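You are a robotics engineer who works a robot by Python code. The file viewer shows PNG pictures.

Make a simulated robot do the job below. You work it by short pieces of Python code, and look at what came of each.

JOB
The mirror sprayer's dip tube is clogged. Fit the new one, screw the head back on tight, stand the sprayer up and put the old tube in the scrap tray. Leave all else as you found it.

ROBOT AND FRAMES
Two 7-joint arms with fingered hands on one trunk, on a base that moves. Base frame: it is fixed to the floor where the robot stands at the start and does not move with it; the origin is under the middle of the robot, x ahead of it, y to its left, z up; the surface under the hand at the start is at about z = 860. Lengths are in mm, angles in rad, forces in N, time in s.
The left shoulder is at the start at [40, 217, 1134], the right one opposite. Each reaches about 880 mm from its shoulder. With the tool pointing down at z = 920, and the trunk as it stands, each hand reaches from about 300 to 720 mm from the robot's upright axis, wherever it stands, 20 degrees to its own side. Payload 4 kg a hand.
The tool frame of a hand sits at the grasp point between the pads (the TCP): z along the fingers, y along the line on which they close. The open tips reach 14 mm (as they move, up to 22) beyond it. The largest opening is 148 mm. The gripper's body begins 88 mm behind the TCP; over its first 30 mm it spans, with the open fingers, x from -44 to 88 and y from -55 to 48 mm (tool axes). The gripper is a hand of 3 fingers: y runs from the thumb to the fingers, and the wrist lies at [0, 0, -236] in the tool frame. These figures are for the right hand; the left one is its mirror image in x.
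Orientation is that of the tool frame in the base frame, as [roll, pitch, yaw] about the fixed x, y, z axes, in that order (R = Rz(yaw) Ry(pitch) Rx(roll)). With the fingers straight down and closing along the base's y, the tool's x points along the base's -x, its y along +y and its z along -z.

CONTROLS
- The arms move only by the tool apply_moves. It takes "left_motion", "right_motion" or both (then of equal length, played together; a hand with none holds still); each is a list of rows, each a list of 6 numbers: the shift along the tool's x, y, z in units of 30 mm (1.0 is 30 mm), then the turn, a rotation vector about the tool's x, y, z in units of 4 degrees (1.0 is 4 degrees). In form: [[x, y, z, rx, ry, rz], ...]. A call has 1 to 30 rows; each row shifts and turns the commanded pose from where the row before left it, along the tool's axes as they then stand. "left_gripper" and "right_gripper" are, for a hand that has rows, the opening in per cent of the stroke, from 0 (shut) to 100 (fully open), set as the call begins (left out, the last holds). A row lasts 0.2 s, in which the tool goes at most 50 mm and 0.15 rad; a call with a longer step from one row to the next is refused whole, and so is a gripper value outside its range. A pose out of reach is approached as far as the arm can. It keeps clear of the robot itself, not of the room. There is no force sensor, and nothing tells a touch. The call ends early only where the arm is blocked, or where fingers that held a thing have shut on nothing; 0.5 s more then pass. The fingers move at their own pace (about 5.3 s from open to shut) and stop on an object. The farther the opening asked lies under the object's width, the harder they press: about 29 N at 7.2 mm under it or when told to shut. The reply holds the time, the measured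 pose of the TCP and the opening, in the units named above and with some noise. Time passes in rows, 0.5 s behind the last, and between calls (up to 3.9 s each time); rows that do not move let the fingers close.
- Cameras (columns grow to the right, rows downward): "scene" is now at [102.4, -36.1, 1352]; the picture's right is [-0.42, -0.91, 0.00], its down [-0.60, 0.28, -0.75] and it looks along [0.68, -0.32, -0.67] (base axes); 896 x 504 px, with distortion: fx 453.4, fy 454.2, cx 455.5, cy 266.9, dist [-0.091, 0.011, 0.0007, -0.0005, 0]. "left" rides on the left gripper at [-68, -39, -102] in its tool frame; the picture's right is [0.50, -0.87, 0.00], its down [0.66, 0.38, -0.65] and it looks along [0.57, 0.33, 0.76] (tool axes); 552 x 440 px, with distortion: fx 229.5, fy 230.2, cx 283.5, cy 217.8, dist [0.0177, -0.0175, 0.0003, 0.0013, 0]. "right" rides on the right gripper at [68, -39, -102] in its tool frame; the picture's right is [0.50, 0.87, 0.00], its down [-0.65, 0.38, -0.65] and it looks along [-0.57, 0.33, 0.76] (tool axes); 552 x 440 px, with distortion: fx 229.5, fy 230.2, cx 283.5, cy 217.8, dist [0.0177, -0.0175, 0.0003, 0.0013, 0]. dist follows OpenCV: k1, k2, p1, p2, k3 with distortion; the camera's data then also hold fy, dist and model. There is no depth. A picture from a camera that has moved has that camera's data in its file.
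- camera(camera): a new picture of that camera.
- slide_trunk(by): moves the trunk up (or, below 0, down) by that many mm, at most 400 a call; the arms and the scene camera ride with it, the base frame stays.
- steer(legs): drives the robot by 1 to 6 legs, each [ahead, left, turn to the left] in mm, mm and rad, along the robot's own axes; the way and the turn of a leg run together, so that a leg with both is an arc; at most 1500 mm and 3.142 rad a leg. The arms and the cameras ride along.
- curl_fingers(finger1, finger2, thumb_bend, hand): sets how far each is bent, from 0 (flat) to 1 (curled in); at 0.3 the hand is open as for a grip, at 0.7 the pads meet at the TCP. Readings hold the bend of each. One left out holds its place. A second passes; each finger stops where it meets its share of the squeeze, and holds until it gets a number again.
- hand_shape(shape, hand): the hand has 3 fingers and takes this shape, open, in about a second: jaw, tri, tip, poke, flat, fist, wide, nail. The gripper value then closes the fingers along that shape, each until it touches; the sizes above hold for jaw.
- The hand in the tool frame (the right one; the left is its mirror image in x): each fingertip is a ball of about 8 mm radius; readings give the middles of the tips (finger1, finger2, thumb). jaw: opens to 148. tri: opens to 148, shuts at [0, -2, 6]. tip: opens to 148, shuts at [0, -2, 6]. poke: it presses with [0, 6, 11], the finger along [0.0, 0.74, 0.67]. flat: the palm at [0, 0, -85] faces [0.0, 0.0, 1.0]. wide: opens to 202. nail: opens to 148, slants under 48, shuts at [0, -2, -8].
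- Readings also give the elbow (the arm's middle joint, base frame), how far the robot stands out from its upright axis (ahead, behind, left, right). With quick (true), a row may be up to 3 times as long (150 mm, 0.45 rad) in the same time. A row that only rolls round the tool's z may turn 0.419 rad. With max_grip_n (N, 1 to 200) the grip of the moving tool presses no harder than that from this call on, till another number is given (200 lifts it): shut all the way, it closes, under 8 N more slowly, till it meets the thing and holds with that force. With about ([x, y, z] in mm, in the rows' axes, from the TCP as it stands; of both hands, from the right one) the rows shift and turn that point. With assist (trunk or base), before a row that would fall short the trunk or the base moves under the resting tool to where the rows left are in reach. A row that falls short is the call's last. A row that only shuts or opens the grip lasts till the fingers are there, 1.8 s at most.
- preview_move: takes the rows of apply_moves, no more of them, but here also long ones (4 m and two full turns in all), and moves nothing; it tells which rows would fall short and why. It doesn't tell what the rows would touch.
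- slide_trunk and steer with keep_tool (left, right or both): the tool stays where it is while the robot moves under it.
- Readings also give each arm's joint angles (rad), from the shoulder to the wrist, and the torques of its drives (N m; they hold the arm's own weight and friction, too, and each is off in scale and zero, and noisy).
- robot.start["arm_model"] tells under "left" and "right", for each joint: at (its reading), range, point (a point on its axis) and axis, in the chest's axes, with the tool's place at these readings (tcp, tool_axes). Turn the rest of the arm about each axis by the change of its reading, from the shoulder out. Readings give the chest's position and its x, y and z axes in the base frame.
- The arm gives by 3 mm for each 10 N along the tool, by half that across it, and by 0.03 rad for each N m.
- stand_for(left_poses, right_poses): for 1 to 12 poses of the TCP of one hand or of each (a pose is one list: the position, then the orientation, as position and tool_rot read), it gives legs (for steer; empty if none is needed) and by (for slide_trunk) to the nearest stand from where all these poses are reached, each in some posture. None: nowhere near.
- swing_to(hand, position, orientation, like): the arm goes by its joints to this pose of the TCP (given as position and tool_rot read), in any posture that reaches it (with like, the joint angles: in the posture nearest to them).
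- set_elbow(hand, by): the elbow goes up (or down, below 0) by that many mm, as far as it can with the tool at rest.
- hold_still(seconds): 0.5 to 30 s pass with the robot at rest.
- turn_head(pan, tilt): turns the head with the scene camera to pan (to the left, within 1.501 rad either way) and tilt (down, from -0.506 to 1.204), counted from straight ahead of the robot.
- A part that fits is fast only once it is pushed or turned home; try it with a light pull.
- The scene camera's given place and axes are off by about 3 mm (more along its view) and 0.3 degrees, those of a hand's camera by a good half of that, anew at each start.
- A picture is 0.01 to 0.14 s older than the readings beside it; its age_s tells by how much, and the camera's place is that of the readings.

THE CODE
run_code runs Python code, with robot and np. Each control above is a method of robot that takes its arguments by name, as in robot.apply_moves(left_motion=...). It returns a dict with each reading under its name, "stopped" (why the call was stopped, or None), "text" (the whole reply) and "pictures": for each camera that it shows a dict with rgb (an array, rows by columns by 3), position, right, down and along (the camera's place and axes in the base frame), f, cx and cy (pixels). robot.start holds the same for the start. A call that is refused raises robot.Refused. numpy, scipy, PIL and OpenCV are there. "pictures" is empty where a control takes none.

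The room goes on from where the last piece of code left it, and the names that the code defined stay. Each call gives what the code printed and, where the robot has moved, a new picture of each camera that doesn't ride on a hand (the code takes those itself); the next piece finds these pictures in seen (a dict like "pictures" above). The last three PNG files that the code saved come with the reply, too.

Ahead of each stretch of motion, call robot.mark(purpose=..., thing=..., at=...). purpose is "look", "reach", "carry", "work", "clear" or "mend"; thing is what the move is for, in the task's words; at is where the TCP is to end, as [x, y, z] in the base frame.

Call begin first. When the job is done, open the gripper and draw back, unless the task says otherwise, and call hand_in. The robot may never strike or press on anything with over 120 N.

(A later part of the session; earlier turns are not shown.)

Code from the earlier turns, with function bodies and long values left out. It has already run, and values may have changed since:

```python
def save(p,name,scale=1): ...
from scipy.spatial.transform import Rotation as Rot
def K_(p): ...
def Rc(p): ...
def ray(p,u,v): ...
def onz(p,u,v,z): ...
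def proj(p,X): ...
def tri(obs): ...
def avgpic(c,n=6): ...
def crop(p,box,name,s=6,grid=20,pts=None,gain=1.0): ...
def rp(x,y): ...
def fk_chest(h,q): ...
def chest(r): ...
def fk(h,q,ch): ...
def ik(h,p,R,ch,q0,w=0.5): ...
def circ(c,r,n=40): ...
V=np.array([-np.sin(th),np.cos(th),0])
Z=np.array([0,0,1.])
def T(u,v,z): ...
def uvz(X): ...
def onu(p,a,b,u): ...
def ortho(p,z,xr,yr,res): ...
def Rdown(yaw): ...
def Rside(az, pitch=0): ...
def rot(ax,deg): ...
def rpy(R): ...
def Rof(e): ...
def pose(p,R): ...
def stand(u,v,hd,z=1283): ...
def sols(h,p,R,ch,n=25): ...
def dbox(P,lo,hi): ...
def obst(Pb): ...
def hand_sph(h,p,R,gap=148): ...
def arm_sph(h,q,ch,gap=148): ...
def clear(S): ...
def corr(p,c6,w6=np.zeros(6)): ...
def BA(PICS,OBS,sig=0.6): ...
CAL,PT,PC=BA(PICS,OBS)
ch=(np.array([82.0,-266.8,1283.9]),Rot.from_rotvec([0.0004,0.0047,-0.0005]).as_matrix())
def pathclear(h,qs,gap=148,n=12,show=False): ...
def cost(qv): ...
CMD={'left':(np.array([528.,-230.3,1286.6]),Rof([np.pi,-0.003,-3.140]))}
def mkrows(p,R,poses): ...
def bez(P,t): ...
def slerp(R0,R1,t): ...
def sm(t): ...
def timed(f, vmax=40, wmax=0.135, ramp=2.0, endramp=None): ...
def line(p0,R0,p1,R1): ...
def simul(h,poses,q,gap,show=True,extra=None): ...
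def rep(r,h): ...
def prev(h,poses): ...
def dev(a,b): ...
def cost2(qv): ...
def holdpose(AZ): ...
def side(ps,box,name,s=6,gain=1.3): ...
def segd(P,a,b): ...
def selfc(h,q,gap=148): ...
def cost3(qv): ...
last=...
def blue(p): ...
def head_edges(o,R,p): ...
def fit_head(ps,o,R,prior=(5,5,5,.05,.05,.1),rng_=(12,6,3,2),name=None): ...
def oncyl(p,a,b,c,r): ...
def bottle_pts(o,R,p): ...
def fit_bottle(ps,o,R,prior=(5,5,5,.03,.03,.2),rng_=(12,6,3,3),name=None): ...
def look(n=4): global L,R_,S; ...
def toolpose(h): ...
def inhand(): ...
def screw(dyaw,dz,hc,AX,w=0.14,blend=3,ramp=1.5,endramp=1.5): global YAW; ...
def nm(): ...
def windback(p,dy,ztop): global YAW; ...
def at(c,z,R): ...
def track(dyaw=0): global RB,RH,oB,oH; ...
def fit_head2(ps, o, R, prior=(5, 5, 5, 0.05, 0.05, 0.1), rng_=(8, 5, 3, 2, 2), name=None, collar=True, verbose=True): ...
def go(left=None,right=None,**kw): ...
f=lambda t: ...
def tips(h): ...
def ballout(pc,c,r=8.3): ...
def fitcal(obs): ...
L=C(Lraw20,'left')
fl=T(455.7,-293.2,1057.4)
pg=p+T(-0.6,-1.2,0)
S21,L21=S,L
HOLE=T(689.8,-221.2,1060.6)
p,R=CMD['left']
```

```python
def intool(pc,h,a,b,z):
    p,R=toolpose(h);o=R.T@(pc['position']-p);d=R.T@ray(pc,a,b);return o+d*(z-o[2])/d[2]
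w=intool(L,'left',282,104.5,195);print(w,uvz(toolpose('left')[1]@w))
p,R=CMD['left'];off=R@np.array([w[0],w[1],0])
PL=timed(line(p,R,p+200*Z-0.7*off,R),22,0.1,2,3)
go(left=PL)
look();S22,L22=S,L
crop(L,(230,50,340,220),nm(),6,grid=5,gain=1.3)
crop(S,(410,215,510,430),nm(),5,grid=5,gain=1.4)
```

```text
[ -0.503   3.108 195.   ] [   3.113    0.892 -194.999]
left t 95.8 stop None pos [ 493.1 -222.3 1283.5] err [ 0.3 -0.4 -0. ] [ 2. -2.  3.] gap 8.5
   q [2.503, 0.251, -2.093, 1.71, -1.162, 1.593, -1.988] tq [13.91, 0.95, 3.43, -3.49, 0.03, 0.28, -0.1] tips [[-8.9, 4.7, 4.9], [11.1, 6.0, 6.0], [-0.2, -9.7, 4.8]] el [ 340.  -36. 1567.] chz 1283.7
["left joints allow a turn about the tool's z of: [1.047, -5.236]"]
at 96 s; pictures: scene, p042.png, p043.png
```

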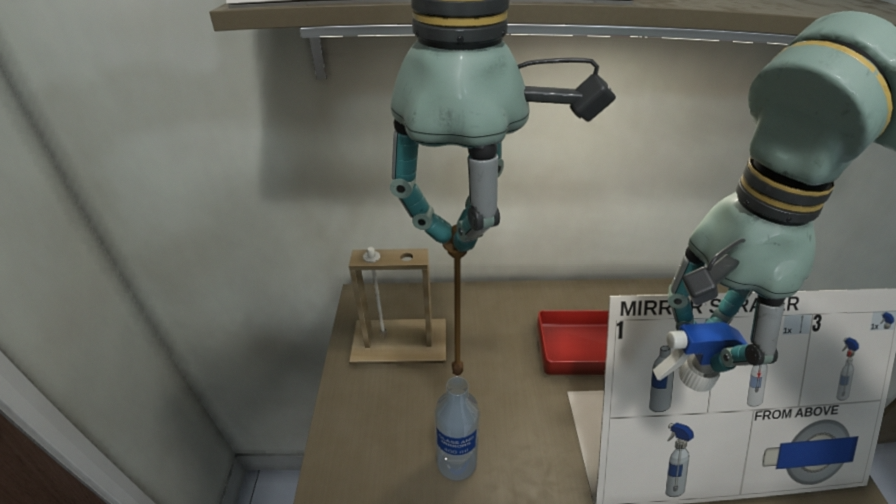

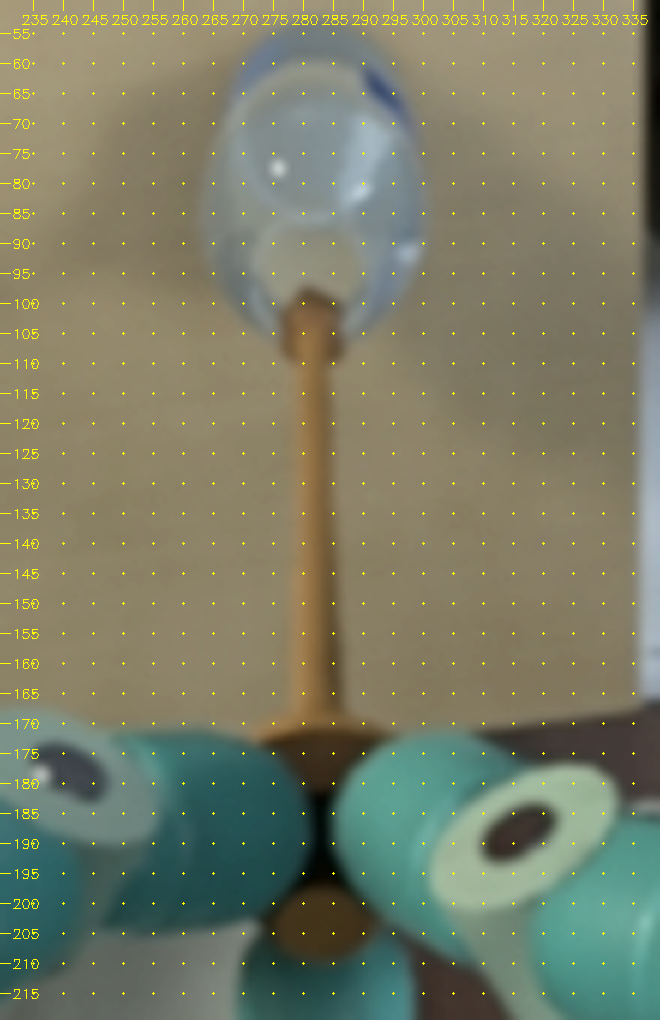

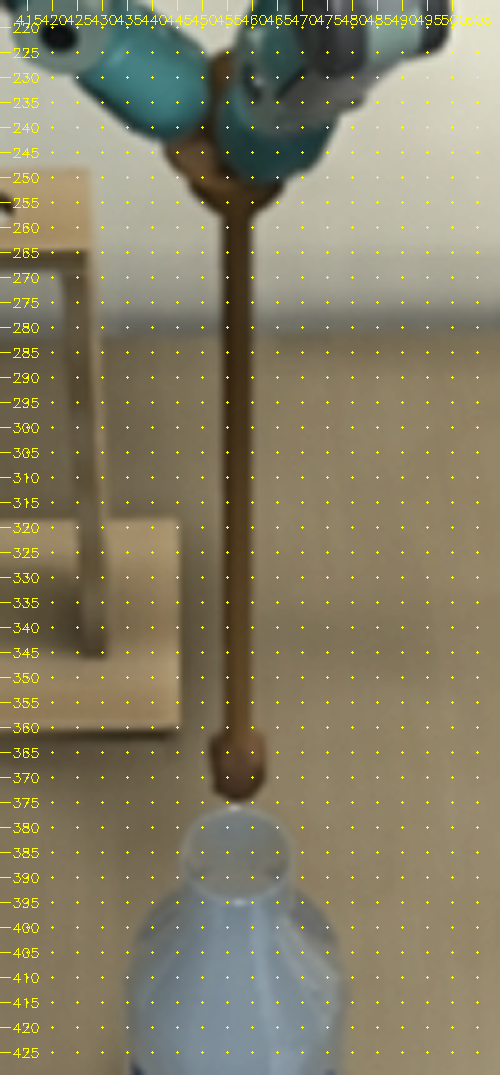

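```python
def tooltri(obs):
    X,e=tri(obs);p,R=toolpose('left');print('pt',uvz(X).round(1),'tool',(R.T@(X-p)).round(1),np.round(e,1));return X,R.T@(X-p)
Xw,wt=tooltri([(S22,457.1,367.5),(L22,281.6,104.3)])
Xn,_=tooltri([(S22,456.8,385.5),(L22,281.2,95.5)])
def tubepose(hole,alpha,s,wt,yaw=30):
    # weight centre s mm before the hole centre along the tube, tube tilted alpha (top toward the robot)
    top=np.array([0,0,8.]);a=(wt-top)/np.linalg.norm(wt-top)
    R=rot(V,-alpha)@Rdown(yaw)@Rot.align_vectors([[0,0,1.]],[a])[0].as_matrix()
    return hole-(R@a)*s-R@wt,R
HM=HOLE-4*Z
p0,R0_=CMD['left'];p1,R1_=tubepose(HM,19,36,wt)
PL=timed(lambda t:(bez([p0,(p0+p1)/2+12*Z,p1],t),slerp(R0_,R1_,t)),25,0.06,2,3)
q,c=simul('left',PL,np.array(last['left_joint angles']),9,extra=[[*wt,12]]);prev('left',PL)
qlow,e=ik('left',p1,R1_,ch,q+[-.5,0,.6,0,-.5,.6,0]);print(qlow)
seq=[tubepose(HM,a,s,wt) for a,s in [(19,36),(19,10),(19,-15),(21,-50),(22,-85),(22,-115),(21,-140),(16,-157),(8,-165),(0,-170),(0,-173)]]
print(simul('left',seq,q,9));print(simul('left',seq,qlow,9))
```

```text
pt [ 458.1 -293.1 1088. ] tool [ -0.7   4.  195.5] [0.3 0.3]
pt [ 459.2 -293.6 1051.3] tool [ -1.5   4.7 232.2] [0.5 0.5]
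[ 459. -291. 1284.] [ 2.48  0.25 -2.1   1.69 -1.18  1.6  -2.01] 0.0 el [ 347.  -37. 1561.] [('x_bottle', 22), ('shelf', 134), ('x_card', 182)]
[ 475. -284. 1285.] [ 2.48  0.26 -2.11  1.67 -1.22  1.59 -2.03] 0.0 el [ 349.  -33. 1559.] [('x_bottle', 26), ('shelf', 122), ('x_rack', 182)]
[ 497. -274. 1286.] [ 2.48  0.28 -2.14  1.65 -1.25  1.58 -2.05] 0.0 el [ 350.  -28. 1557.] [('x_bottle', 47), ('shelf', 105), ('x_rack', 153)]
[ 518. -265. 1286.] [ 2.47  0.29 -2.16  1.63 -1.29  1.56 -2.08] 0.0 el [ 353.  -23. 1554.] [('x_bottle', 74), ('shelf', 88), ('x_rack', 123)]
[ 540. -255. 1285.] [ 2.46  0.3  -2.18  1.61 -1.33  1.54 -2.1 ] 0.0 el [ 355.  -18. 1551.] [('shelf', 71), ('x_rack', 95), ('x_bottle', 103)]
[ 561. -245. 1284.] [ 2.45  0.32 -2.2   1.59 -1.37  1.52 -2.11] 0.0 el [ 360.  -13. 1546.] [('shelf', 54), ('x_rack', 67), ('x_bottle', 133)]
[ 583. -236. 1281.] [ 2.43  0.33 -2.21  1.56 -1.41  1.49 -2.12] 0.0 el [ 364.   -8. 1540.] [('shelf', 37), ('x_rack', 42), ('x_bottle', 163)]
[ 600. -228. 1278.] [ 2.41  0.35 -2.22  1.55 -1.44  1.47 -2.12] 0.0 el [ 369.   -4. 1535.] [('shelf', 24), ('x_rack', 24), ('x_bottle', 187)]
[ 611. -223. 1276.] [ 2.4   0.35 -2.23  1.54 -1.46  1.45 -2.13] 0.0 el [ 371.   -1. 1531.] [('shelf', 16), ('x_rack', 18), ('x_bottle', 201)]
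[ 615. -221. 1276.] [ 2.4   0.36 -2.23  1.53 -1.47  1.44 -2.13] 0.0 el [ 372.   -1. 1530.] [('shelf', 14), ('x_rack', 18), ('x_bottle', 205)]
every row is in reach
left fingertips at the last pose, as now bent (base frame): [[650.0, -131.0, 1275.0], [641.0, -113.0, 1273.0], [633.0, -130.0, 1270.0]]
[ 2.056  0.476 -1.639  1.533 -2.092  1.992 -2.23 ]
[ 615. -221. 1276.] [ 2.4   0.36 -2.23  1.53 -1.47  1.44 -2.13] 0.0 el [ 372.   -1. 1530.] [('shelf', 14), ('rack', 209), ('bottle', 248)]
[ 623. -221. 1251.] [ 2.35  0.36 -2.23  1.55 -1.5   1.4  -2.09] 0.0 el [ 383.   -1. 1518.] [('shelf', 17), ('rack', 183), ('bottle', 233)]
[ 631. -221. 1227.] [ 2.3   0.36 -2.24  1.55 -1.53  1.36 -2.05] 0.0 el [ 394.   -1. 1505.] [('shelf', 28), ('rack', 158), ('bottle', 221)]
[ 638. -221. 1193.] [ 2.25  0.38 -2.24  1.61 -1.61  1.27 -1.93] 0.0 el [ 405.    2. 1489.] [('shelf', 32), ('rack', 122), ('bottle', 194)]
[ 649. -221. 1159.] [ 2.18  0.38 -2.26  1.62 -1.68  1.21 -1.86] 0.0 el [ 418.   -0. 1469.] [('shelf', 33), ('rack', 87), ('bottle', 174)]
[ 660. -221. 1131.] [ 2.12  0.37 -2.26  1.59 -1.72  1.18 -1.84] 0.0 el [ 429.   -4. 1450.] [('shelf', 35), ('rack', 57), ('bottle', 164)]
[ 670. -221. 1108.] [ 2.06  0.36 -2.26  1.54 -1.72  1.16 -1.86] 0.0 el [ 438.   -9. 1433.] [('rack', 33), ('shelf', 39), ('bottle', 161)]
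[ 679. -221. 1094.] [ 2.01  0.33 -2.27  1.39 -1.59  1.2  -2.03] 0.0 el [ 447.  -22. 1417.] [('rack', 16), ('shelf', 27), ('bottle', 166)]
[ 686. -221. 1087.] [ 1.95  0.27 -2.27  1.17 -1.44  1.35 -2.31] 0.0 el [ 455.  -44. 1399.] [('rack', 10), ('shelf', 13), ('bottle', 176)]
[ 690. -221. 1082.] [ 1.87  0.19 -2.27  0.89 -1.37  1.57 -2.59] 0.0 el [ 464.  -73. 1373.] [('rack', 6), ('shelf', 12), ('bottle', 186)]
[ 690. -221. 1079.] [ 1.87  0.19 -2.27  0.89 -1.37  1.57 -2.58] 0.0 el [ 464.  -73. 1372.] [('rack', 3), ('shelf', 15), ('bottle', 185)]
(array([ 1.866,  0.193, -2.272,  0.891, -1.366,  1.566, -2.582]), {'table': 204, 'shelf': 12, 'rack': 3, 'tray': 284, 'card': 191, 'bottle': 161})
[ 615. -221. 1276.] [ 2.06  0.48 -1.64  1.53 -2.09  1.99 -2.23] 0.0 el [ 426.   27. 1441.] [('shelf', 14), ('rack', 209), ('bottle', 248)]
[ 623. -221. 1251.] [ 2.01  0.48 -1.65  1.55 -2.1   1.94 -2.2 ] 0.0 el [ 432.   28. 1427.] [('shelf', 17), ('rack', 183), ('bottle', 233)]
[ 631. -221. 1227.] [ 1.96  0.49 -1.64  1.55 -2.14  1.91 -2.18] 0.0 el [ 439.   29. 1410.] [('shelf', 28), ('rack', 158), ('bottle', 221)]
[ 638. -221. 1193.] [ 1.9   0.51 -1.67  1.61 -2.18  1.83 -2.09] 0.0 el [ 444.   34. 1390.] [('shelf', 32), ('rack', 122), ('bottle', 194)]
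[ 649. -221. 1159.] [ 1.84  0.51 -1.68  1.62 -2.23  1.77 -2.05] 0.0 el [ 450.   34. 1369.] [('shelf', 33), ('rack', 87), ('bottle', 174)]
[ 660. -221. 1131.] [ 1.8   0.5  -1.71  1.59 -2.23  1.7  -2.03] 0.0 el [ 454.   31. 1355.] [('shelf', 35), ('rack', 57), ('bottle', 164)]
[ 670. -221. 1108.] [ 1.75  0.49 -1.72  1.54 -2.23  1.66 -2.05] 0.0 el [ 458.   26. 1341.] [('rack', 33), ('shelf', 39), ('bottle', 161)]
[ 679. -221. 1094.] [ 1.73  0.45 -1.72  1.39 -2.15  1.67 -2.16] 0.0 el [ 463.   11. 1333.] [('rack', 16), ('shelf', 27), ('bottle', 166)]
[ 686. -221. 1087.] [ 1.71  0.37 -1.73  1.17 -2.03  1.74 -2.37] 0.0 el [ 468.  -15. 1330.] [('rack', 10), ('shelf', 13), ('bottle', 176)]
[ 690. -221. 1082.] [ 1.7   0.27 -1.78  0.89 -1.94  1.86 -2.61] 0.0 el [ 472.  -52. 1326.] [('rack', 6), ('shelf', 16), ('bottle', 186)]
[ 690. -221. 1079.] [ 1.7   0.27 -1.78  0.89 -1.93  1.85 -2.6 ] 0.0 el [ 472.  -52. 1324.] [('rack', 3), ('shelf', 19), ('bottle', 185)]
(array([ 1.699,  0.273, -1.78 ,  0.891, -1.933,  1.849, -2.604]), {'table': 204, 'shelf': 13, 'rack': 3, 'tray': 284, 'card': 191, 'bottle': 161})
at 96 s; pictures: scene
```

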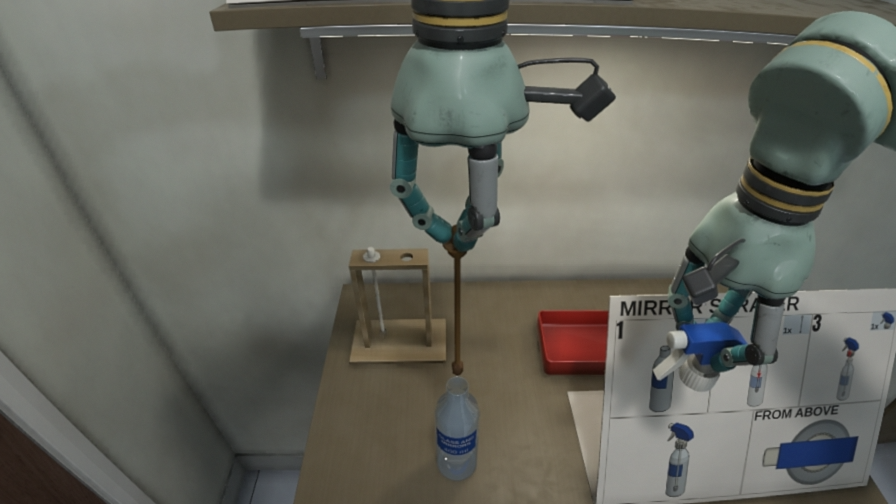

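```python
p1,R1_=tubepose(HM,20,30,wt)
PL=timed(lambda t:(bez([p0,(p0+p1)/2+14*Z,p1],t),slerp(R0_,R1_,min(1,t*1.15))),22,0.06,2,4)
go(left=PL)
look();S23,L23=S,L
p,R=toolpose('left');W=p+R@wt
crop(L,(245,70,320,135),nm(),12,grid=5,gain=1.2,pts=proj(L,np.vstack([circ(HOLE,9.7,24),W])))
crop(S,(375,215,440,275),nm(),13,grid=5,gain=1.3,pts=proj(S,np.vstack([circ(HOLE,9.7,24),W])))
print(clear(arm_sph('left',np.array(last['left_joint angles']),ch,9)))
```

```text
left t 98.6 stop None pos [ 639.8 -125.9 1269.9] err [0.6 0.  1.3] [-1. -2.  3.] gap 8.9
   q [2.412, 0.377, -2.22, 1.599, -1.497, 1.417, -2.061] tq [16.02, -0.95, 4.59, -3.11, -0.18, 0.13, -0.11] tips [[-8.9, 5.7, 5.9], [11.1, 6.0, 6.0], [-0.2, -9.7, 4.8]] el [ 366.    7. 1533.] chz 1283.2
["left joints allow a turn about the tool's z of: [0.873, -5.061]"]
{'table': 395, 'shelf': 24, 'rack': 209, 'tray': 432, 'card': 282, 'bottle': 243}
at 99 s; pictures: scene, p044.png, p045.png
```

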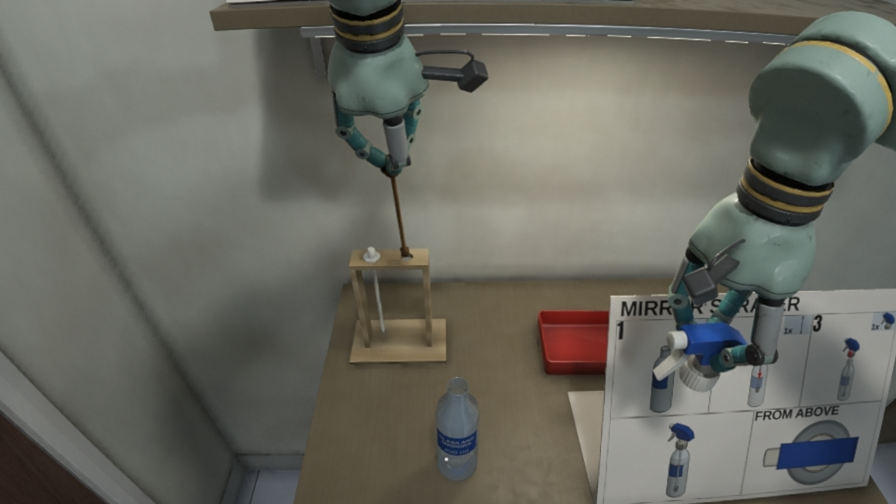

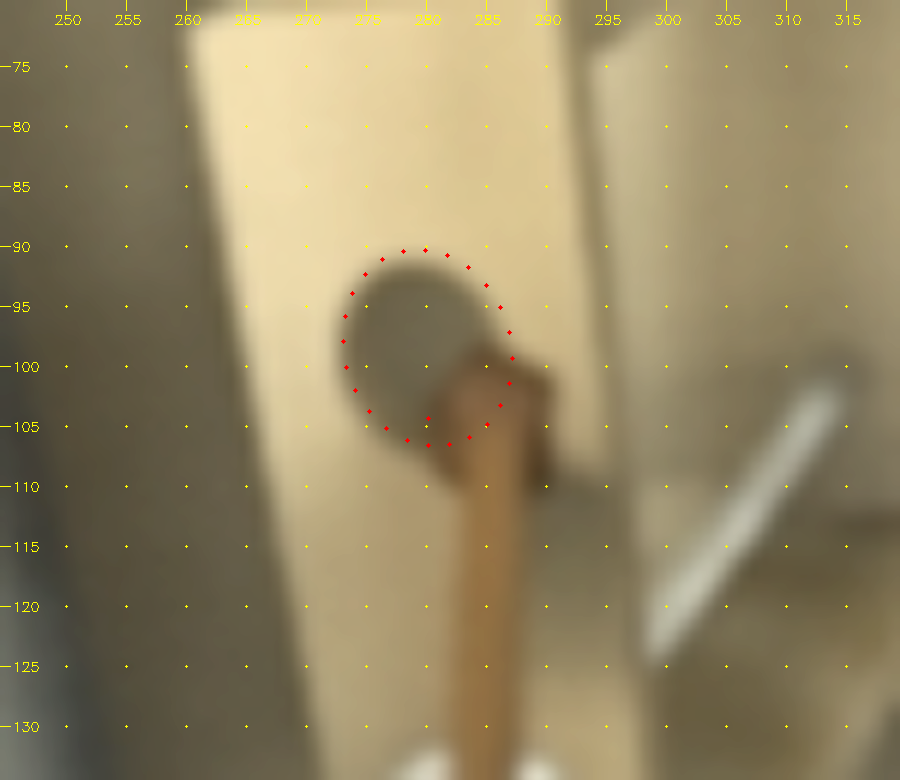

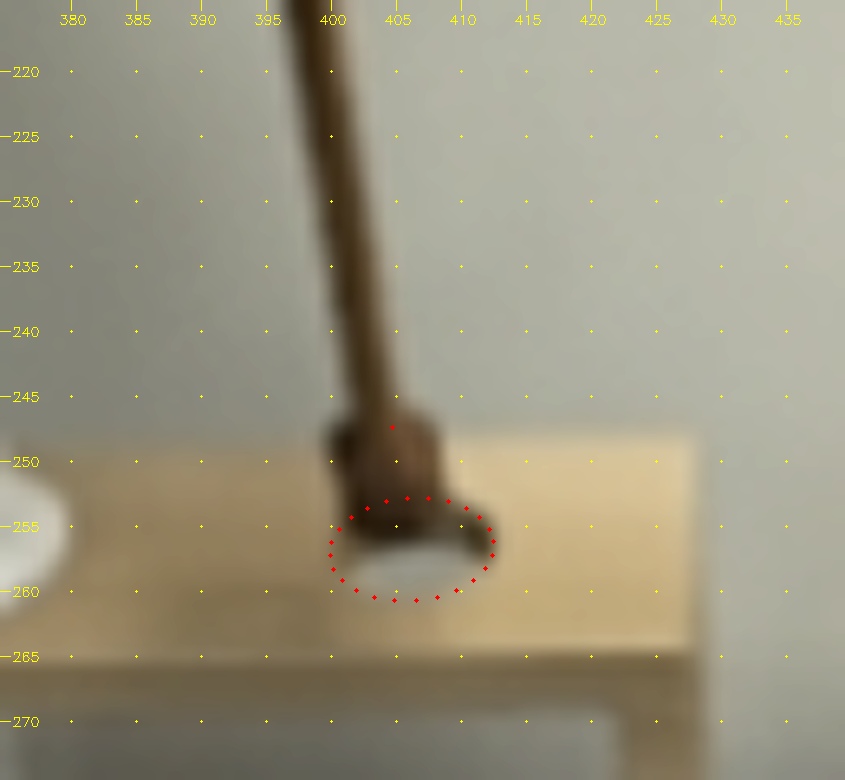

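```python
Xw,wt2=tooltri([(S,404.3,251.2),(L,285.3,104.8)])
Xh,_=tooltri([(S,406.4,256.6),(L,279.6,99.6)])
pm,Rm=toolpose('left');pc_,Rc_=CMD['left']
wc=Rc_.T@(Xw-(Xh-HOLE)-pc_);print(wc)   # weight in commanded tool frame, tied to the seen hole
p1,R1_=tubepose(HM,18.5,22,wc)
go(left=timed(line(pc_,Rc_,p1,R1_),5,0.03,1,2))
def lookhole(hole,wc,r=9.7,box=(375,215,440,275)):
    look();p,R=CMD['left'];W=p+R@wc
    crop(L,(245,70,320,135),nm(),12,grid=5,gain=1.2,pts=proj(L,np.vstack([circ(hole,r,24),W])))
    crop(S,box,nm(),13,grid=5,gain=1.3,pts=proj(S,np.vstack([circ(hole,r,24),W])))
    print(clear(arm_sph('left',np.array(last['left_joint angles']),ch,9)))
lookhole(HOLE,wc)
```

```text
pt [ 674.8 -220.3 1083.7] tool [  2.5  -1.3 196.1] [0.6 0.6]
pt [ 690.5 -220.8 1060.5] tool [ -0.6   5.4 223. ] [0.7 0.7]
[  1.845  -0.951 194.725]
left t 99.7 stop None pos [ 647.7 -125.1 1262.2] err [ 0.4 -0.4  0.1] [2. 1. 2.] gap 8.9
   q [2.391, 0.372, -2.224, 1.574, -1.504, 1.408, -2.072] tq [16.41, -0.32, 4.53, -2.93, -0.22, -0.03, -0.06] tips [[-8.9, 5.7, 5.9], [11.1, 6.0, 6.0], [-0.2, -9.7, 4.8]] el [ 373.    6. 1528.] chz 1283.2
["left joints allow a turn about the tool's z of: [0.873, -5.061]"]
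{'table': 390, 'shelf': 18, 'rack': 201, 'tray': 427, 'card': 278, 'bottle': 243}
at 100 s; pictures: scene, p046.png, p047.png
```

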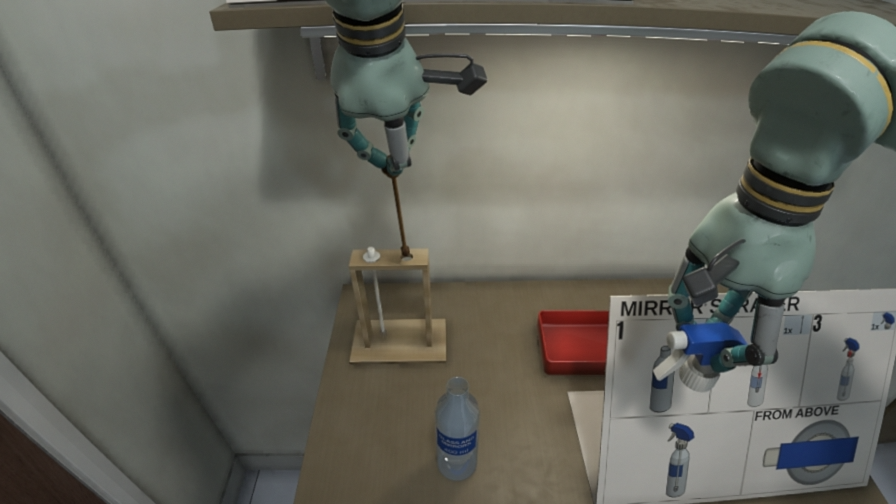

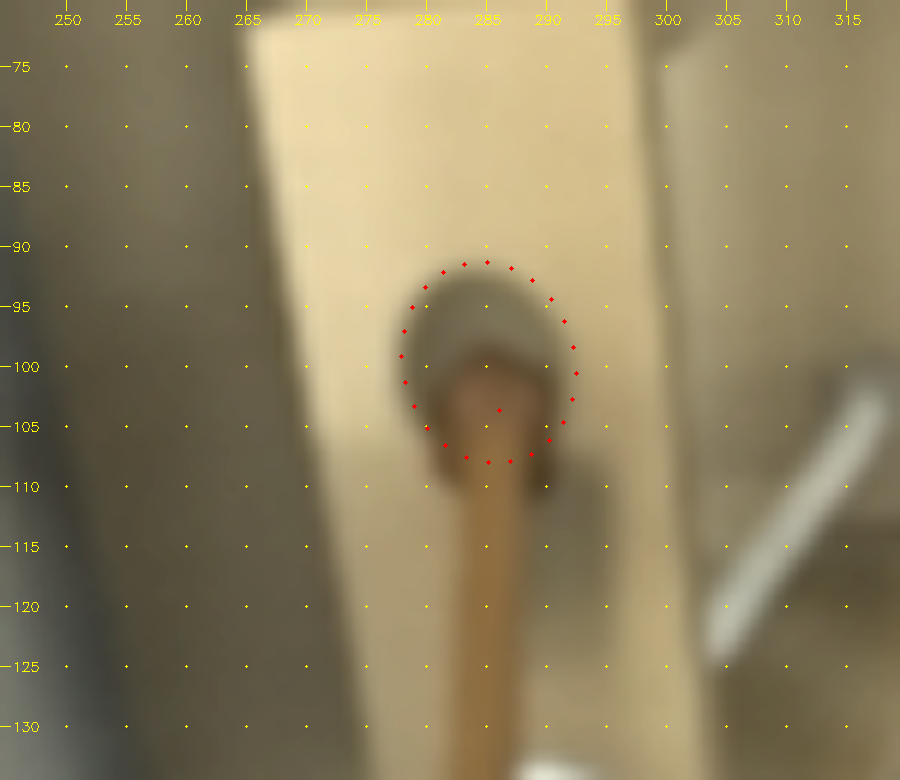

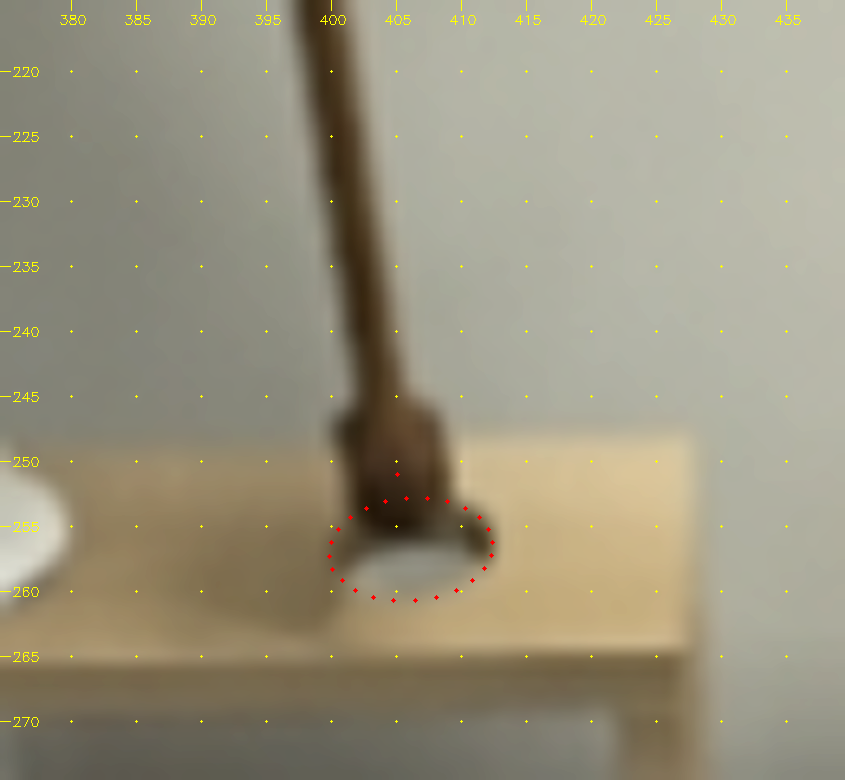

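```python
p0,R0_=CMD['left'];p1,R1_=tubepose(HM,18.5,-25,wc)
go(left=timed(line(p0,R0_,p1,R1_),8,0.03,1,1))
lookhole(HOLE,wc,box=(375,225,440,290))
```

```text
left t 101.4 stop None pos [ 661.5 -123.3 1219.7] err [-0.5 -0.9  2.2] [-0.  2.  3.] gap 8.9
   q [2.307, 0.375, -2.239, 1.592, -1.555, 1.326, -2.0] tq [16.89, -1.0, 4.73, -2.67, -0.31, -0.01, -0.02] tips [[-9.1, 5.8, 5.5], [10.5, 6.9, 4.7], [-0.2, -9.7, 4.8]] el [ 391.    2. 1504.] chz 1283.2
["left joints allow a turn about the tool's z of: [0.873, -5.061]"]
{'table': 345, 'shelf': 35, 'rack': 154, 'tray': 390, 'card': 246, 'bottle': 216}
at 101 s; pictures: scene, p048.png, p049.png
```

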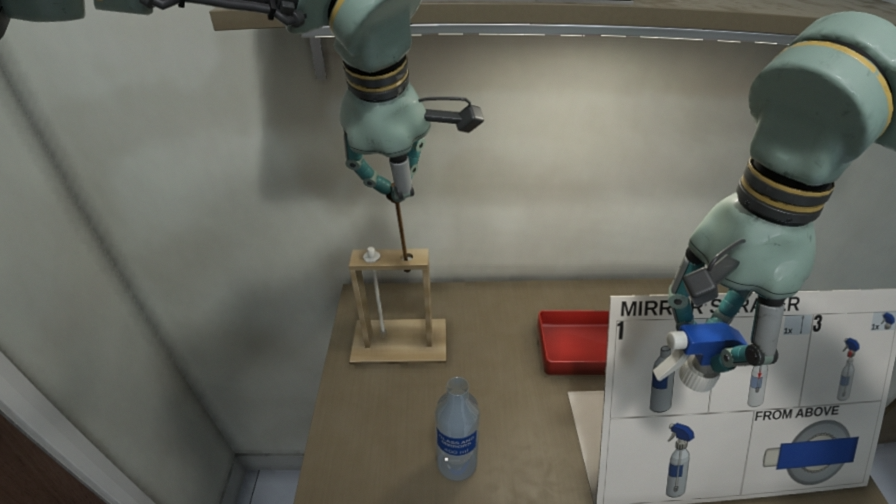

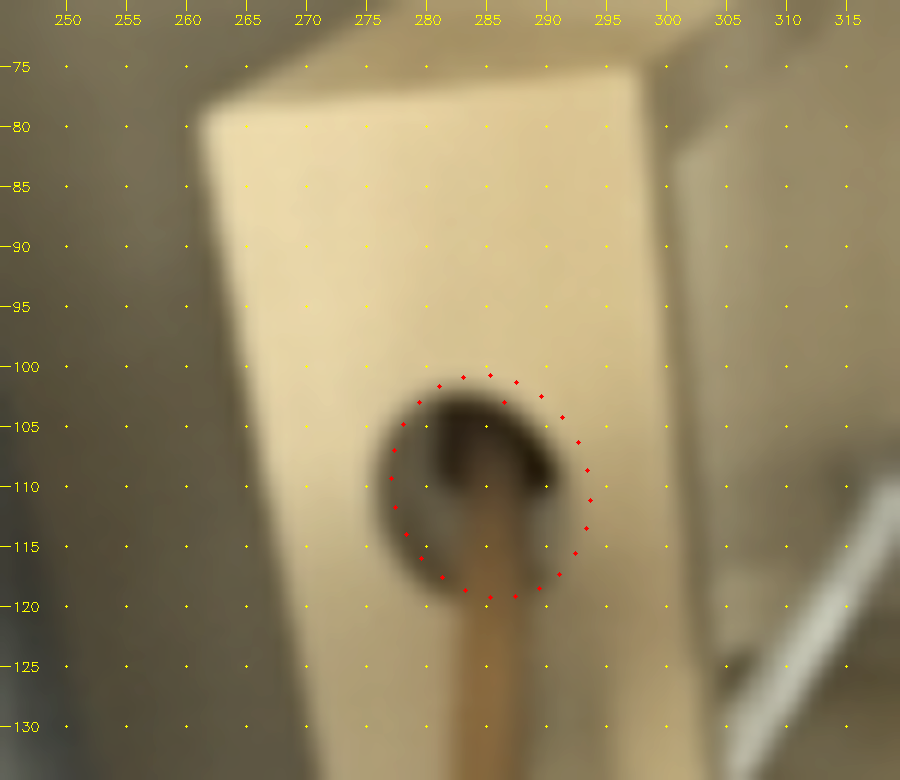

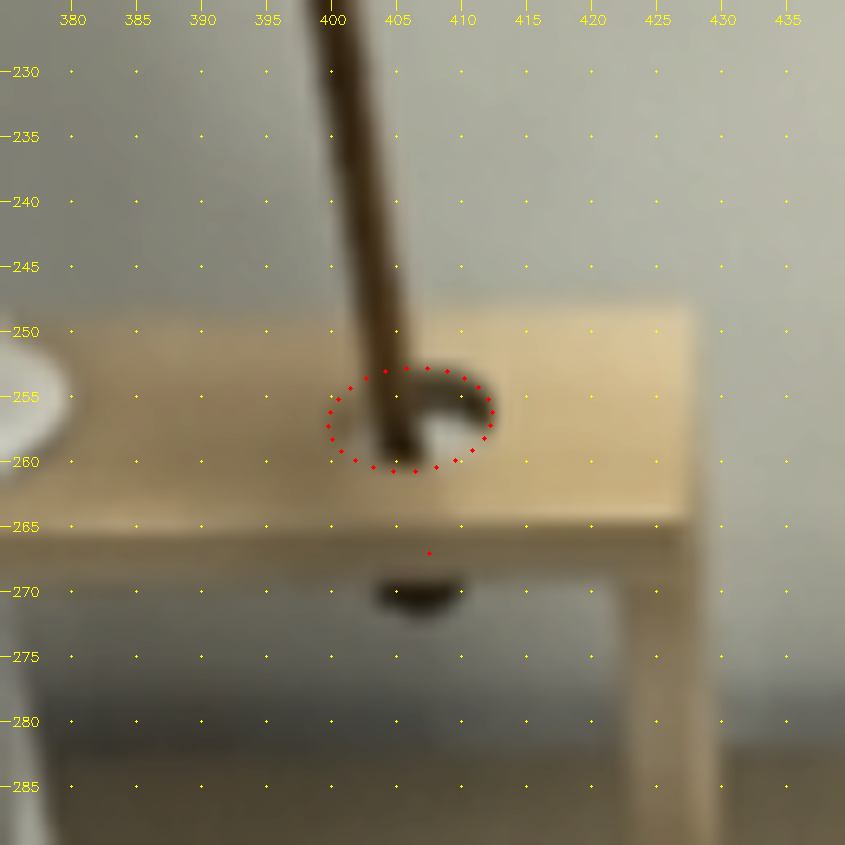

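```python
from scipy.interpolate import PchipInterpolator
def racktraj(hole,wc,keys):
    keys=np.array(keys,float);t=np.linspace(0,1,len(keys));I=PchipInterpolator(t,keys)
    return lambda x:tubepose(hole,*I(x),wc)
HM2=HM+T(0.6,-0.6,0)
f0=racktraj(HM2,wc,[(18.5,-25),(21,-60),(22,-100),(21,-138),(16,-160),(9,-169),(2,-173)])
PL=timed(f0,20,0.06,1.5,3)
q,c=simul('left',PL,np.array(last['left_joint angles']),9,show=False);print(len(PL),q,c)
assert c['shelf']>=10
go(left=PL)
look()
crop(L,(200,110,370,280),nm(),6,grid=10,gain=1.3,pts=proj(L,np.vstack([circ(HOLE,9.7,24),circ(PT['flange'],13,24)])))
crop(S,(340,130,470,360),nm(),5,grid=10,gain=1.3)
print(clear(arm_sph('left',np.array(last['left_joint angles']),ch,9)),uvz(toolpose('left')[0]))
```

```text
14 [ 1.907  0.222 -2.298  1.019 -1.354  1.432 -2.457] {'table': 203, 'shelf': 16, 'rack': 2, 'tray': 284, 'card': 190, 'bottle': 160}
left t 104.7 stop None pos [ 714.6 -114.5 1080.7] err [-0.6  0.4  2.4] [ 0. -6. -3.] gap 8.9
   q [1.895, 0.262, -2.204, 1.065, -1.468, 1.473, -2.421] tq [21.48, -0.18, 4.08, -2.44, -0.01, 0.13, -0.09] tips [[-9.1, 5.8, 5.5], [10.5, 6.9, 4.7], [-0.2, -9.7, 4.8]] el [ 460.  -46. 1383.] chz 1282.5
["left joints allow a turn about the tool's z of: [0.524, -5.411]"]
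{'table': 208, 'shelf': 14, 'rack': 7, 'tray': 287, 'card': 209, 'bottle': 178} [ 689.058 -221.274 1080.7  ]
at 105 s; pictures: scene, p050.png, p051.png
```

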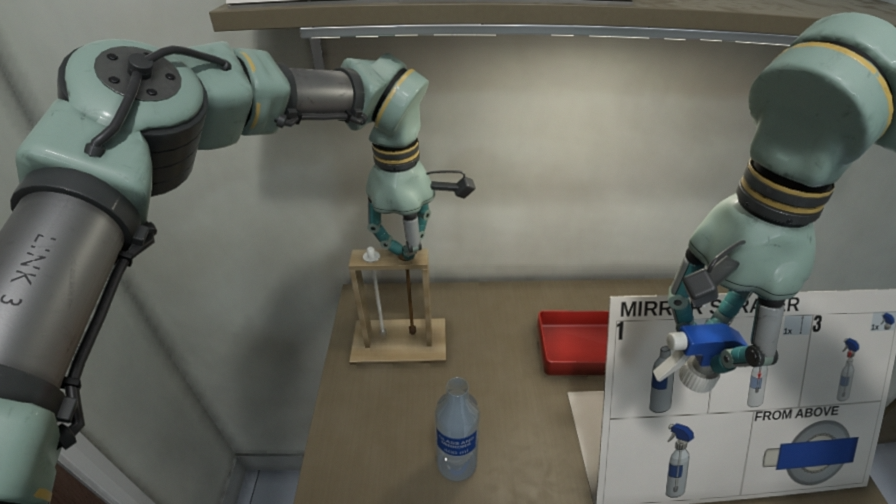

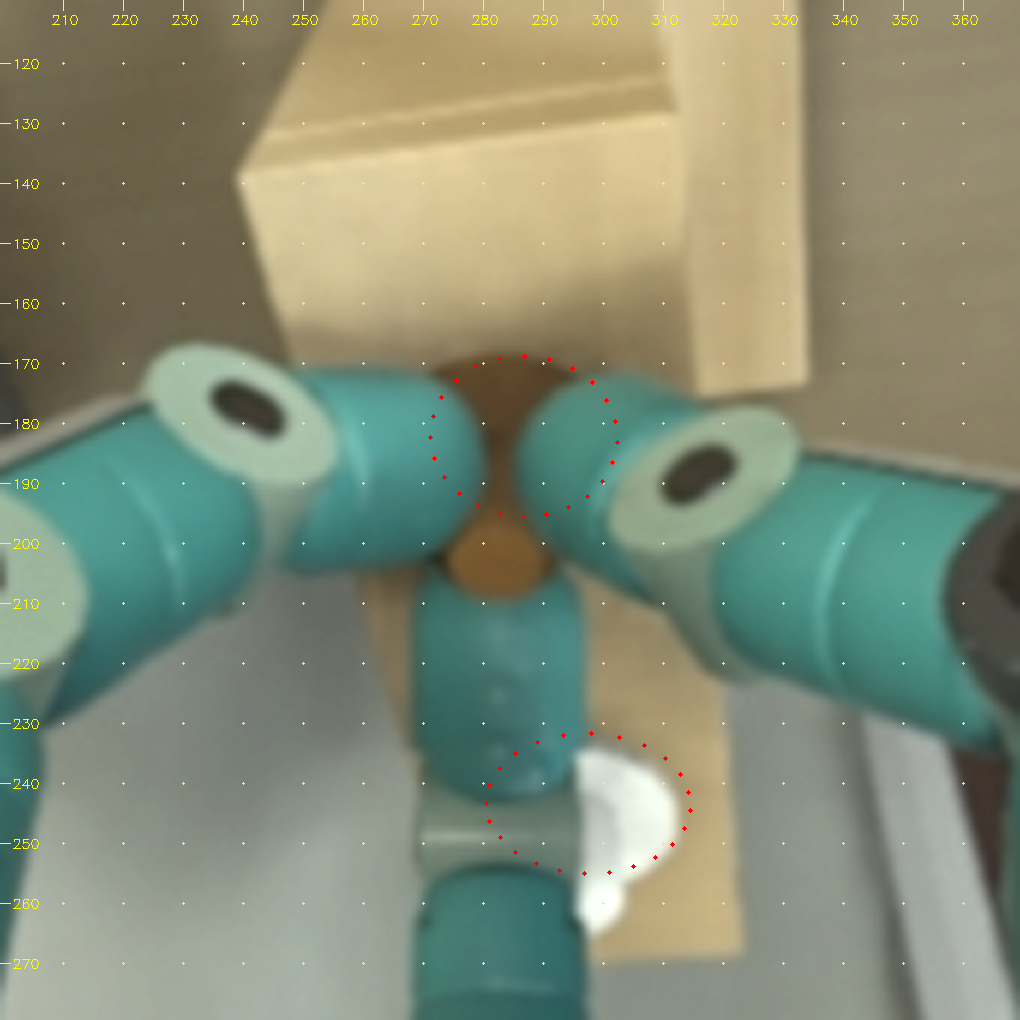

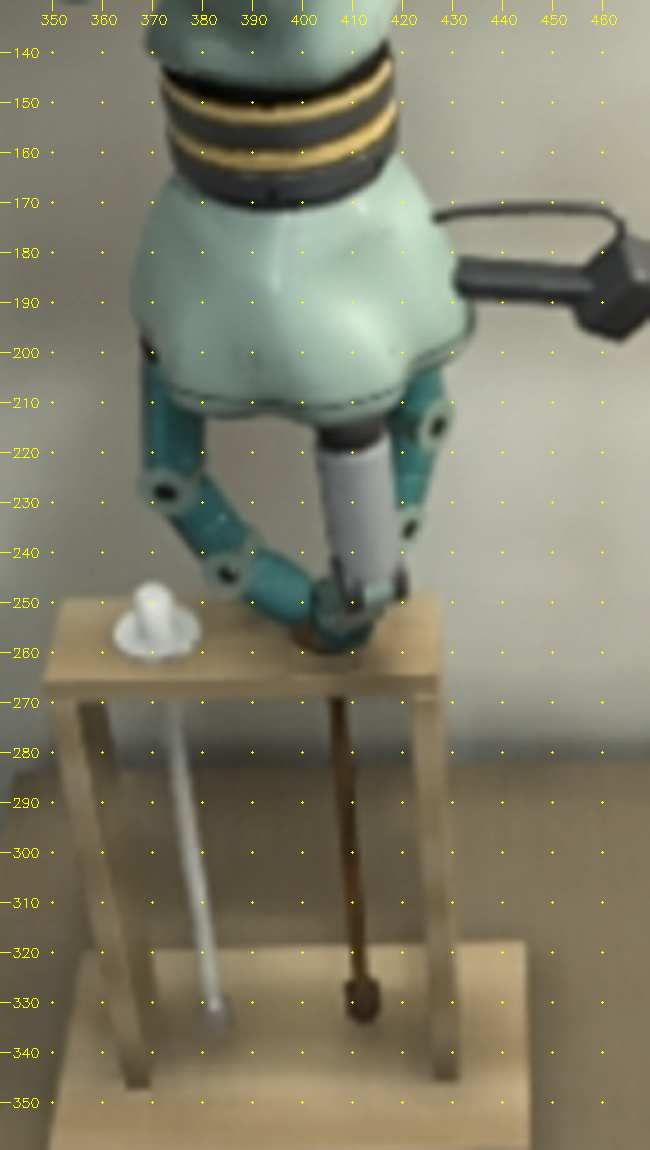

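```python
p,R=CMD['left'];p1=p-2*Z
go(left=[(p1,R)]*3,lg=19)
NEW=T(689.6,-167.3,1062.8)
Rn=rot(V,-3)@Rdown(30);pn=NEW+14.2*Z
robot.mark(purpose='reach',thing='new dip tube',at=[float(x) for x in pn])
pe=pn+22*Z
f=lambda t:(bez([p1,p1+30*Z,p1+28*Z+5*V,pe+3*Z,pe],t),rot(V,-9*sm(t*2.5))@slerp(R,Rn,t))
PL=timed(f,12,0.06,2,2)
q,c=simul('left',PL,np.array(last['left_joint angles']),28);print(len(PL),q,c)
look()
crop(L,(200,110,370,280),nm(),6,grid=10,gain=1.3,pts=proj(L,np.vstack([circ(HOLE,9.7,24),circ(PT['flange'],13,24)])))
crop(S,(340,130,470,360),nm(),5,grid=10,gain=1.3)
```

```text
left t 106.2 stop None pos [ 717.6 -113.4 1077.5] err [2.4 1.5 1.2] [ 0. -6. -3.] gap 29.0
   q [1.892, 0.264, -2.204, 1.066, -1.47, 1.47, -2.417] tq [21.61, 0.33, 4.46, -1.93, 0.05, 0.24, -0.12] tips [[-19.6, 11.4, 6.1], [19.0, 11.1, 5.3], [0.1, -21.7, 6.7]] el [ 461.  -47. 1380.] chz 1282.5
["left joints allow a turn about the tool's z of: [0.524, -5.411]"]
[ 690. -222. 1079.] [ 1.88  0.25 -2.2   1.02 -1.46  1.49 -2.44] 0.0 el [ 463.  -54. 1377.] [('rack', 3), ('shelf', 16), ('bottle', 176)]
[ 690. -221. 1088.] [ 1.9   0.27 -2.19  1.07 -1.5   1.47 -2.4 ] 0.0 el [ 460.  -47. 1383.] [('shelf', 11), ('rack', 12), ('bottle', 178)]
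[ 690. -219. 1095.] [ 1.93  0.3  -2.18  1.17 -1.55  1.41 -2.3 ] 0.0 el [ 457.  -34. 1393.] [('shelf', 6), ('rack', 17), ('bottle', 178)]
[ 690. -214. 1100.] [ 1.96  0.33 -2.19  1.26 -1.59  1.34 -2.21] 0.0 el [ 452.  -22. 1402.] [('shelf', 6), ('rack', 21), ('bottle', 178)]
[ 690. -202. 1102.] [ 1.97  0.36 -2.2   1.29 -1.6   1.33 -2.2 ] 0.0 el [ 450.  -11. 1405.] [('shelf', 5), ('rack', 23), ('bottle', 183)]
[ 690. -190. 1102.] [ 1.98  0.39 -2.2   1.31 -1.61  1.33 -2.21] 0.0 el [ 448.   -1. 1405.] [('shelf', 5), ('rack', 23), ('bottle', 187)]
[ 690. -179. 1101.] [ 1.98  0.42 -2.2   1.32 -1.62  1.32 -2.22] 0.0 el [ 446.    8. 1405.] [('shelf', 6), ('rack', 22), ('bottle', 191)]
[ 690. -170. 1100.] [ 1.98  0.44 -2.2   1.34 -1.63  1.32 -2.22] 0.0 el [ 445.   15. 1404.] [('shelf', 8), ('rack', 21), ('bottle', 195)]
[ 690. -167. 1099.] [ 1.98  0.44 -2.2   1.34 -1.63  1.32 -2.22] 0.0 el [ 444.   17. 1403.] [('shelf', 9), ('rack', 20), ('bottle', 195)]
9 [ 1.979  0.442 -2.204  1.341 -1.632  1.319 -2.22 ] {'table': 203, 'shelf': 5, 'rack': 3, 'tray': 280, 'card': 211, 'bottle': 176}
at 106 s; pictures: scene, p052.png, p053.png
```

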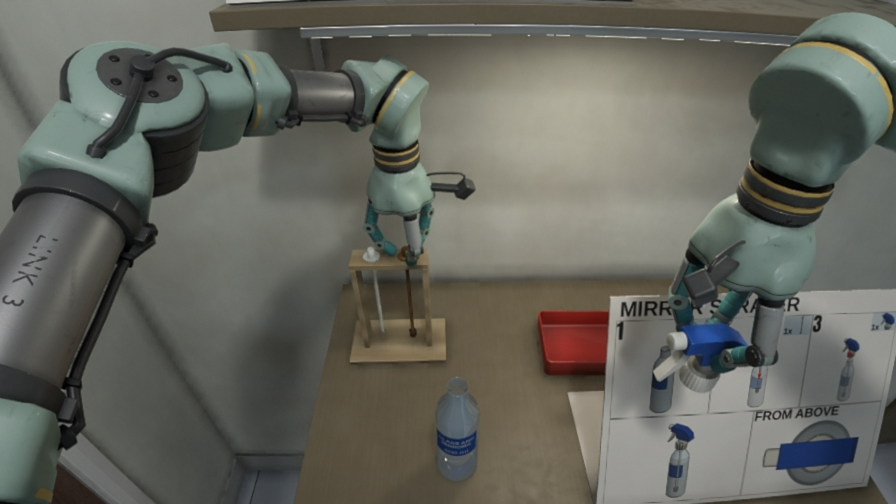

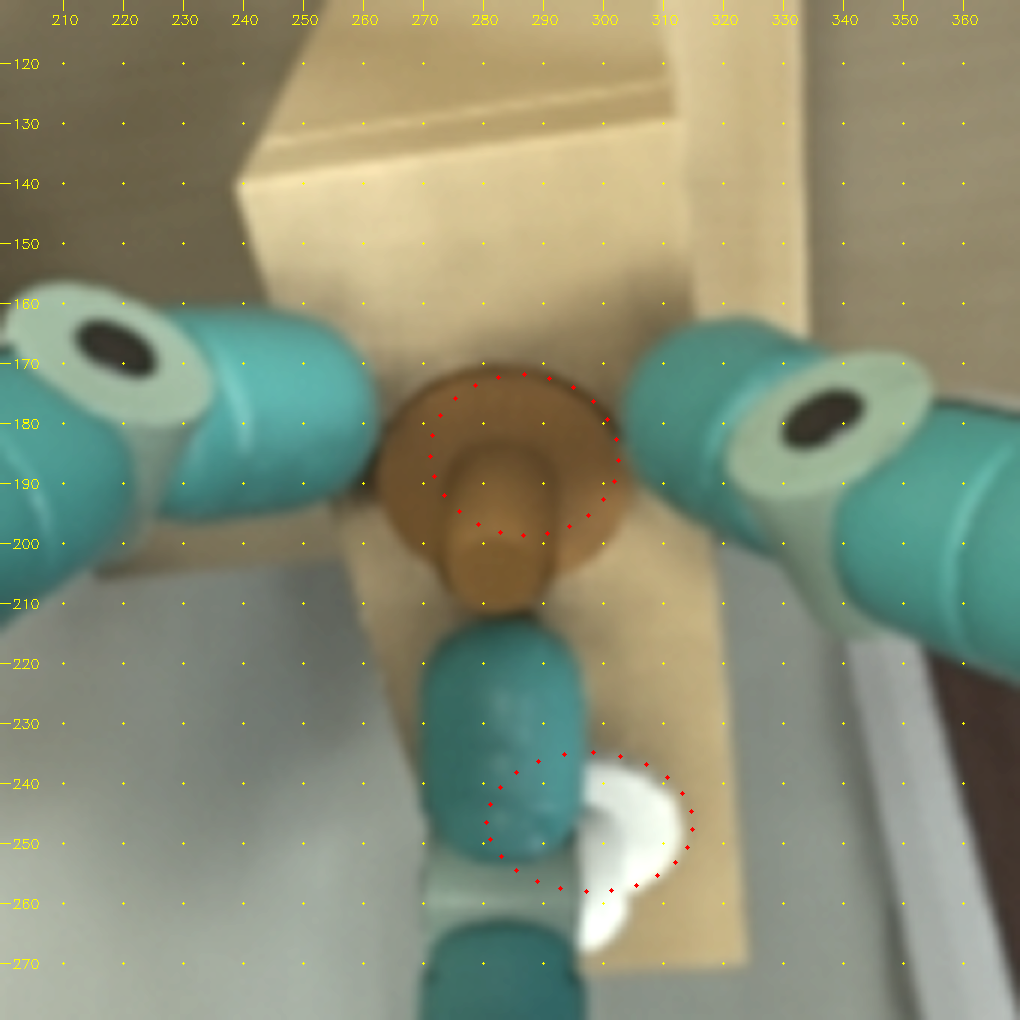

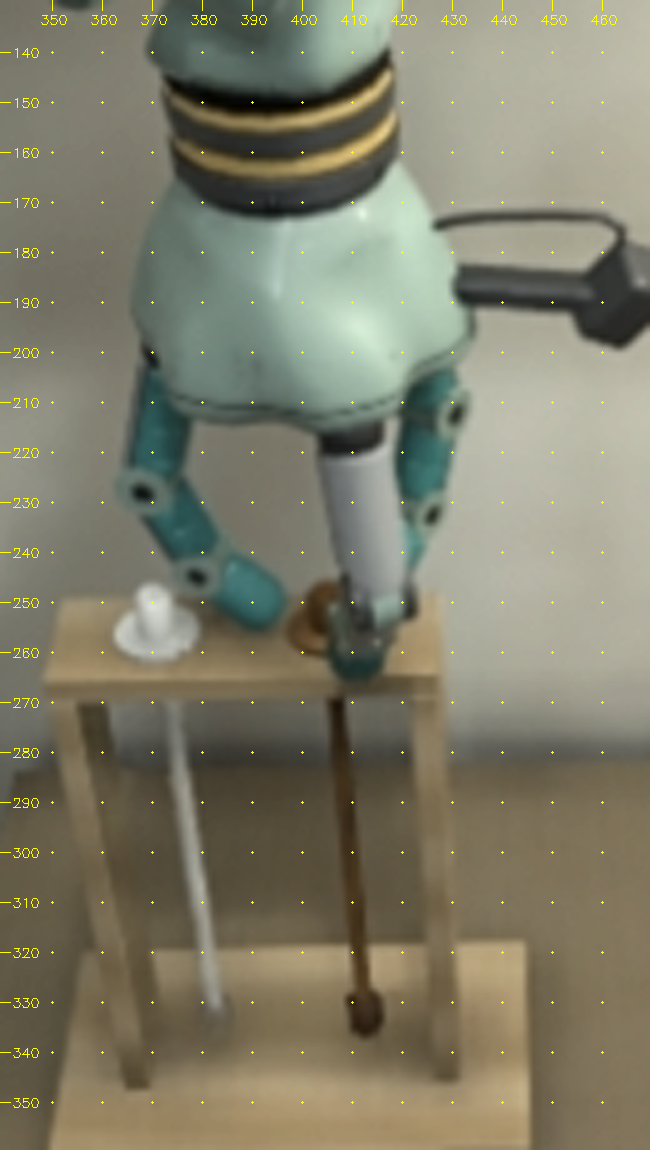

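```python
keys=np.array([(0,0,0),(0,7,6),(.08,17,13),(.5,23,15),(.92,17,13),(1,7,6),(1,0,0)],float)
I=PchipInterpolator(np.linspace(0,1,len(keys)),keys)
f=lambda t:(p1+(pn-p1)*I(t)[0]+I(t)[1]*Z,rot(V,-I(t)[2])@slerp(R,Rn,I(t)[0]))
PL=timed(f,14,0.08,1.5,2.5)
q,c=simul('left',PL,np.array(last['left_joint angles']),28,show=False);print(len(PL),q,c)
assert c['shelf']>=12
go(left=PL)
look();S24,L24=S,L
crop(L,(220,130,350,250),nm(),8,grid=5,gain=1.0,pts=proj(L,np.vstack([circ(NEW,13),tips('left')])))
crop(S,(335,220,435,290),nm(),10,grid=5,gain=1.2,pts=proj(S,np.vstack([ballout(S,t) for t in tips('left')]+[circ(NEW,13)])))
print(uvz(toolpose('left')[0]))
```

```text
12 [ 1.917  0.357 -2.262  1.119 -1.451  1.429 -2.463] {'table': 201, 'shelf': 17, 'rack': 1, 'tray': 279, 'card': 203, 'bottle': 171}
left t 109.0 stop None pos [ 707.1  -60.  1080.3] err [0.1 1.1 3.3] [ 2. -2. -3.] gap 29.2
   q [1.918, 0.391, -2.201, 1.169, -1.531, 1.464, -2.433] tq [20.77, -1.19, 4.59, -1.47, 0.17, 0.29, -0.13] tips [[-19.6, 11.4, 6.1], [19.0, 11.1, 5.3], [0.1, -21.7, 6.7]] el [ 454.    2. 1388.] chz 1282.2
["left joints allow a turn about the tool's z of: [0.524, -5.411]"]
[ 689.888 -166.266 1080.3  ]
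at 109 s; pictures: scene, p054.png, p055.png
```

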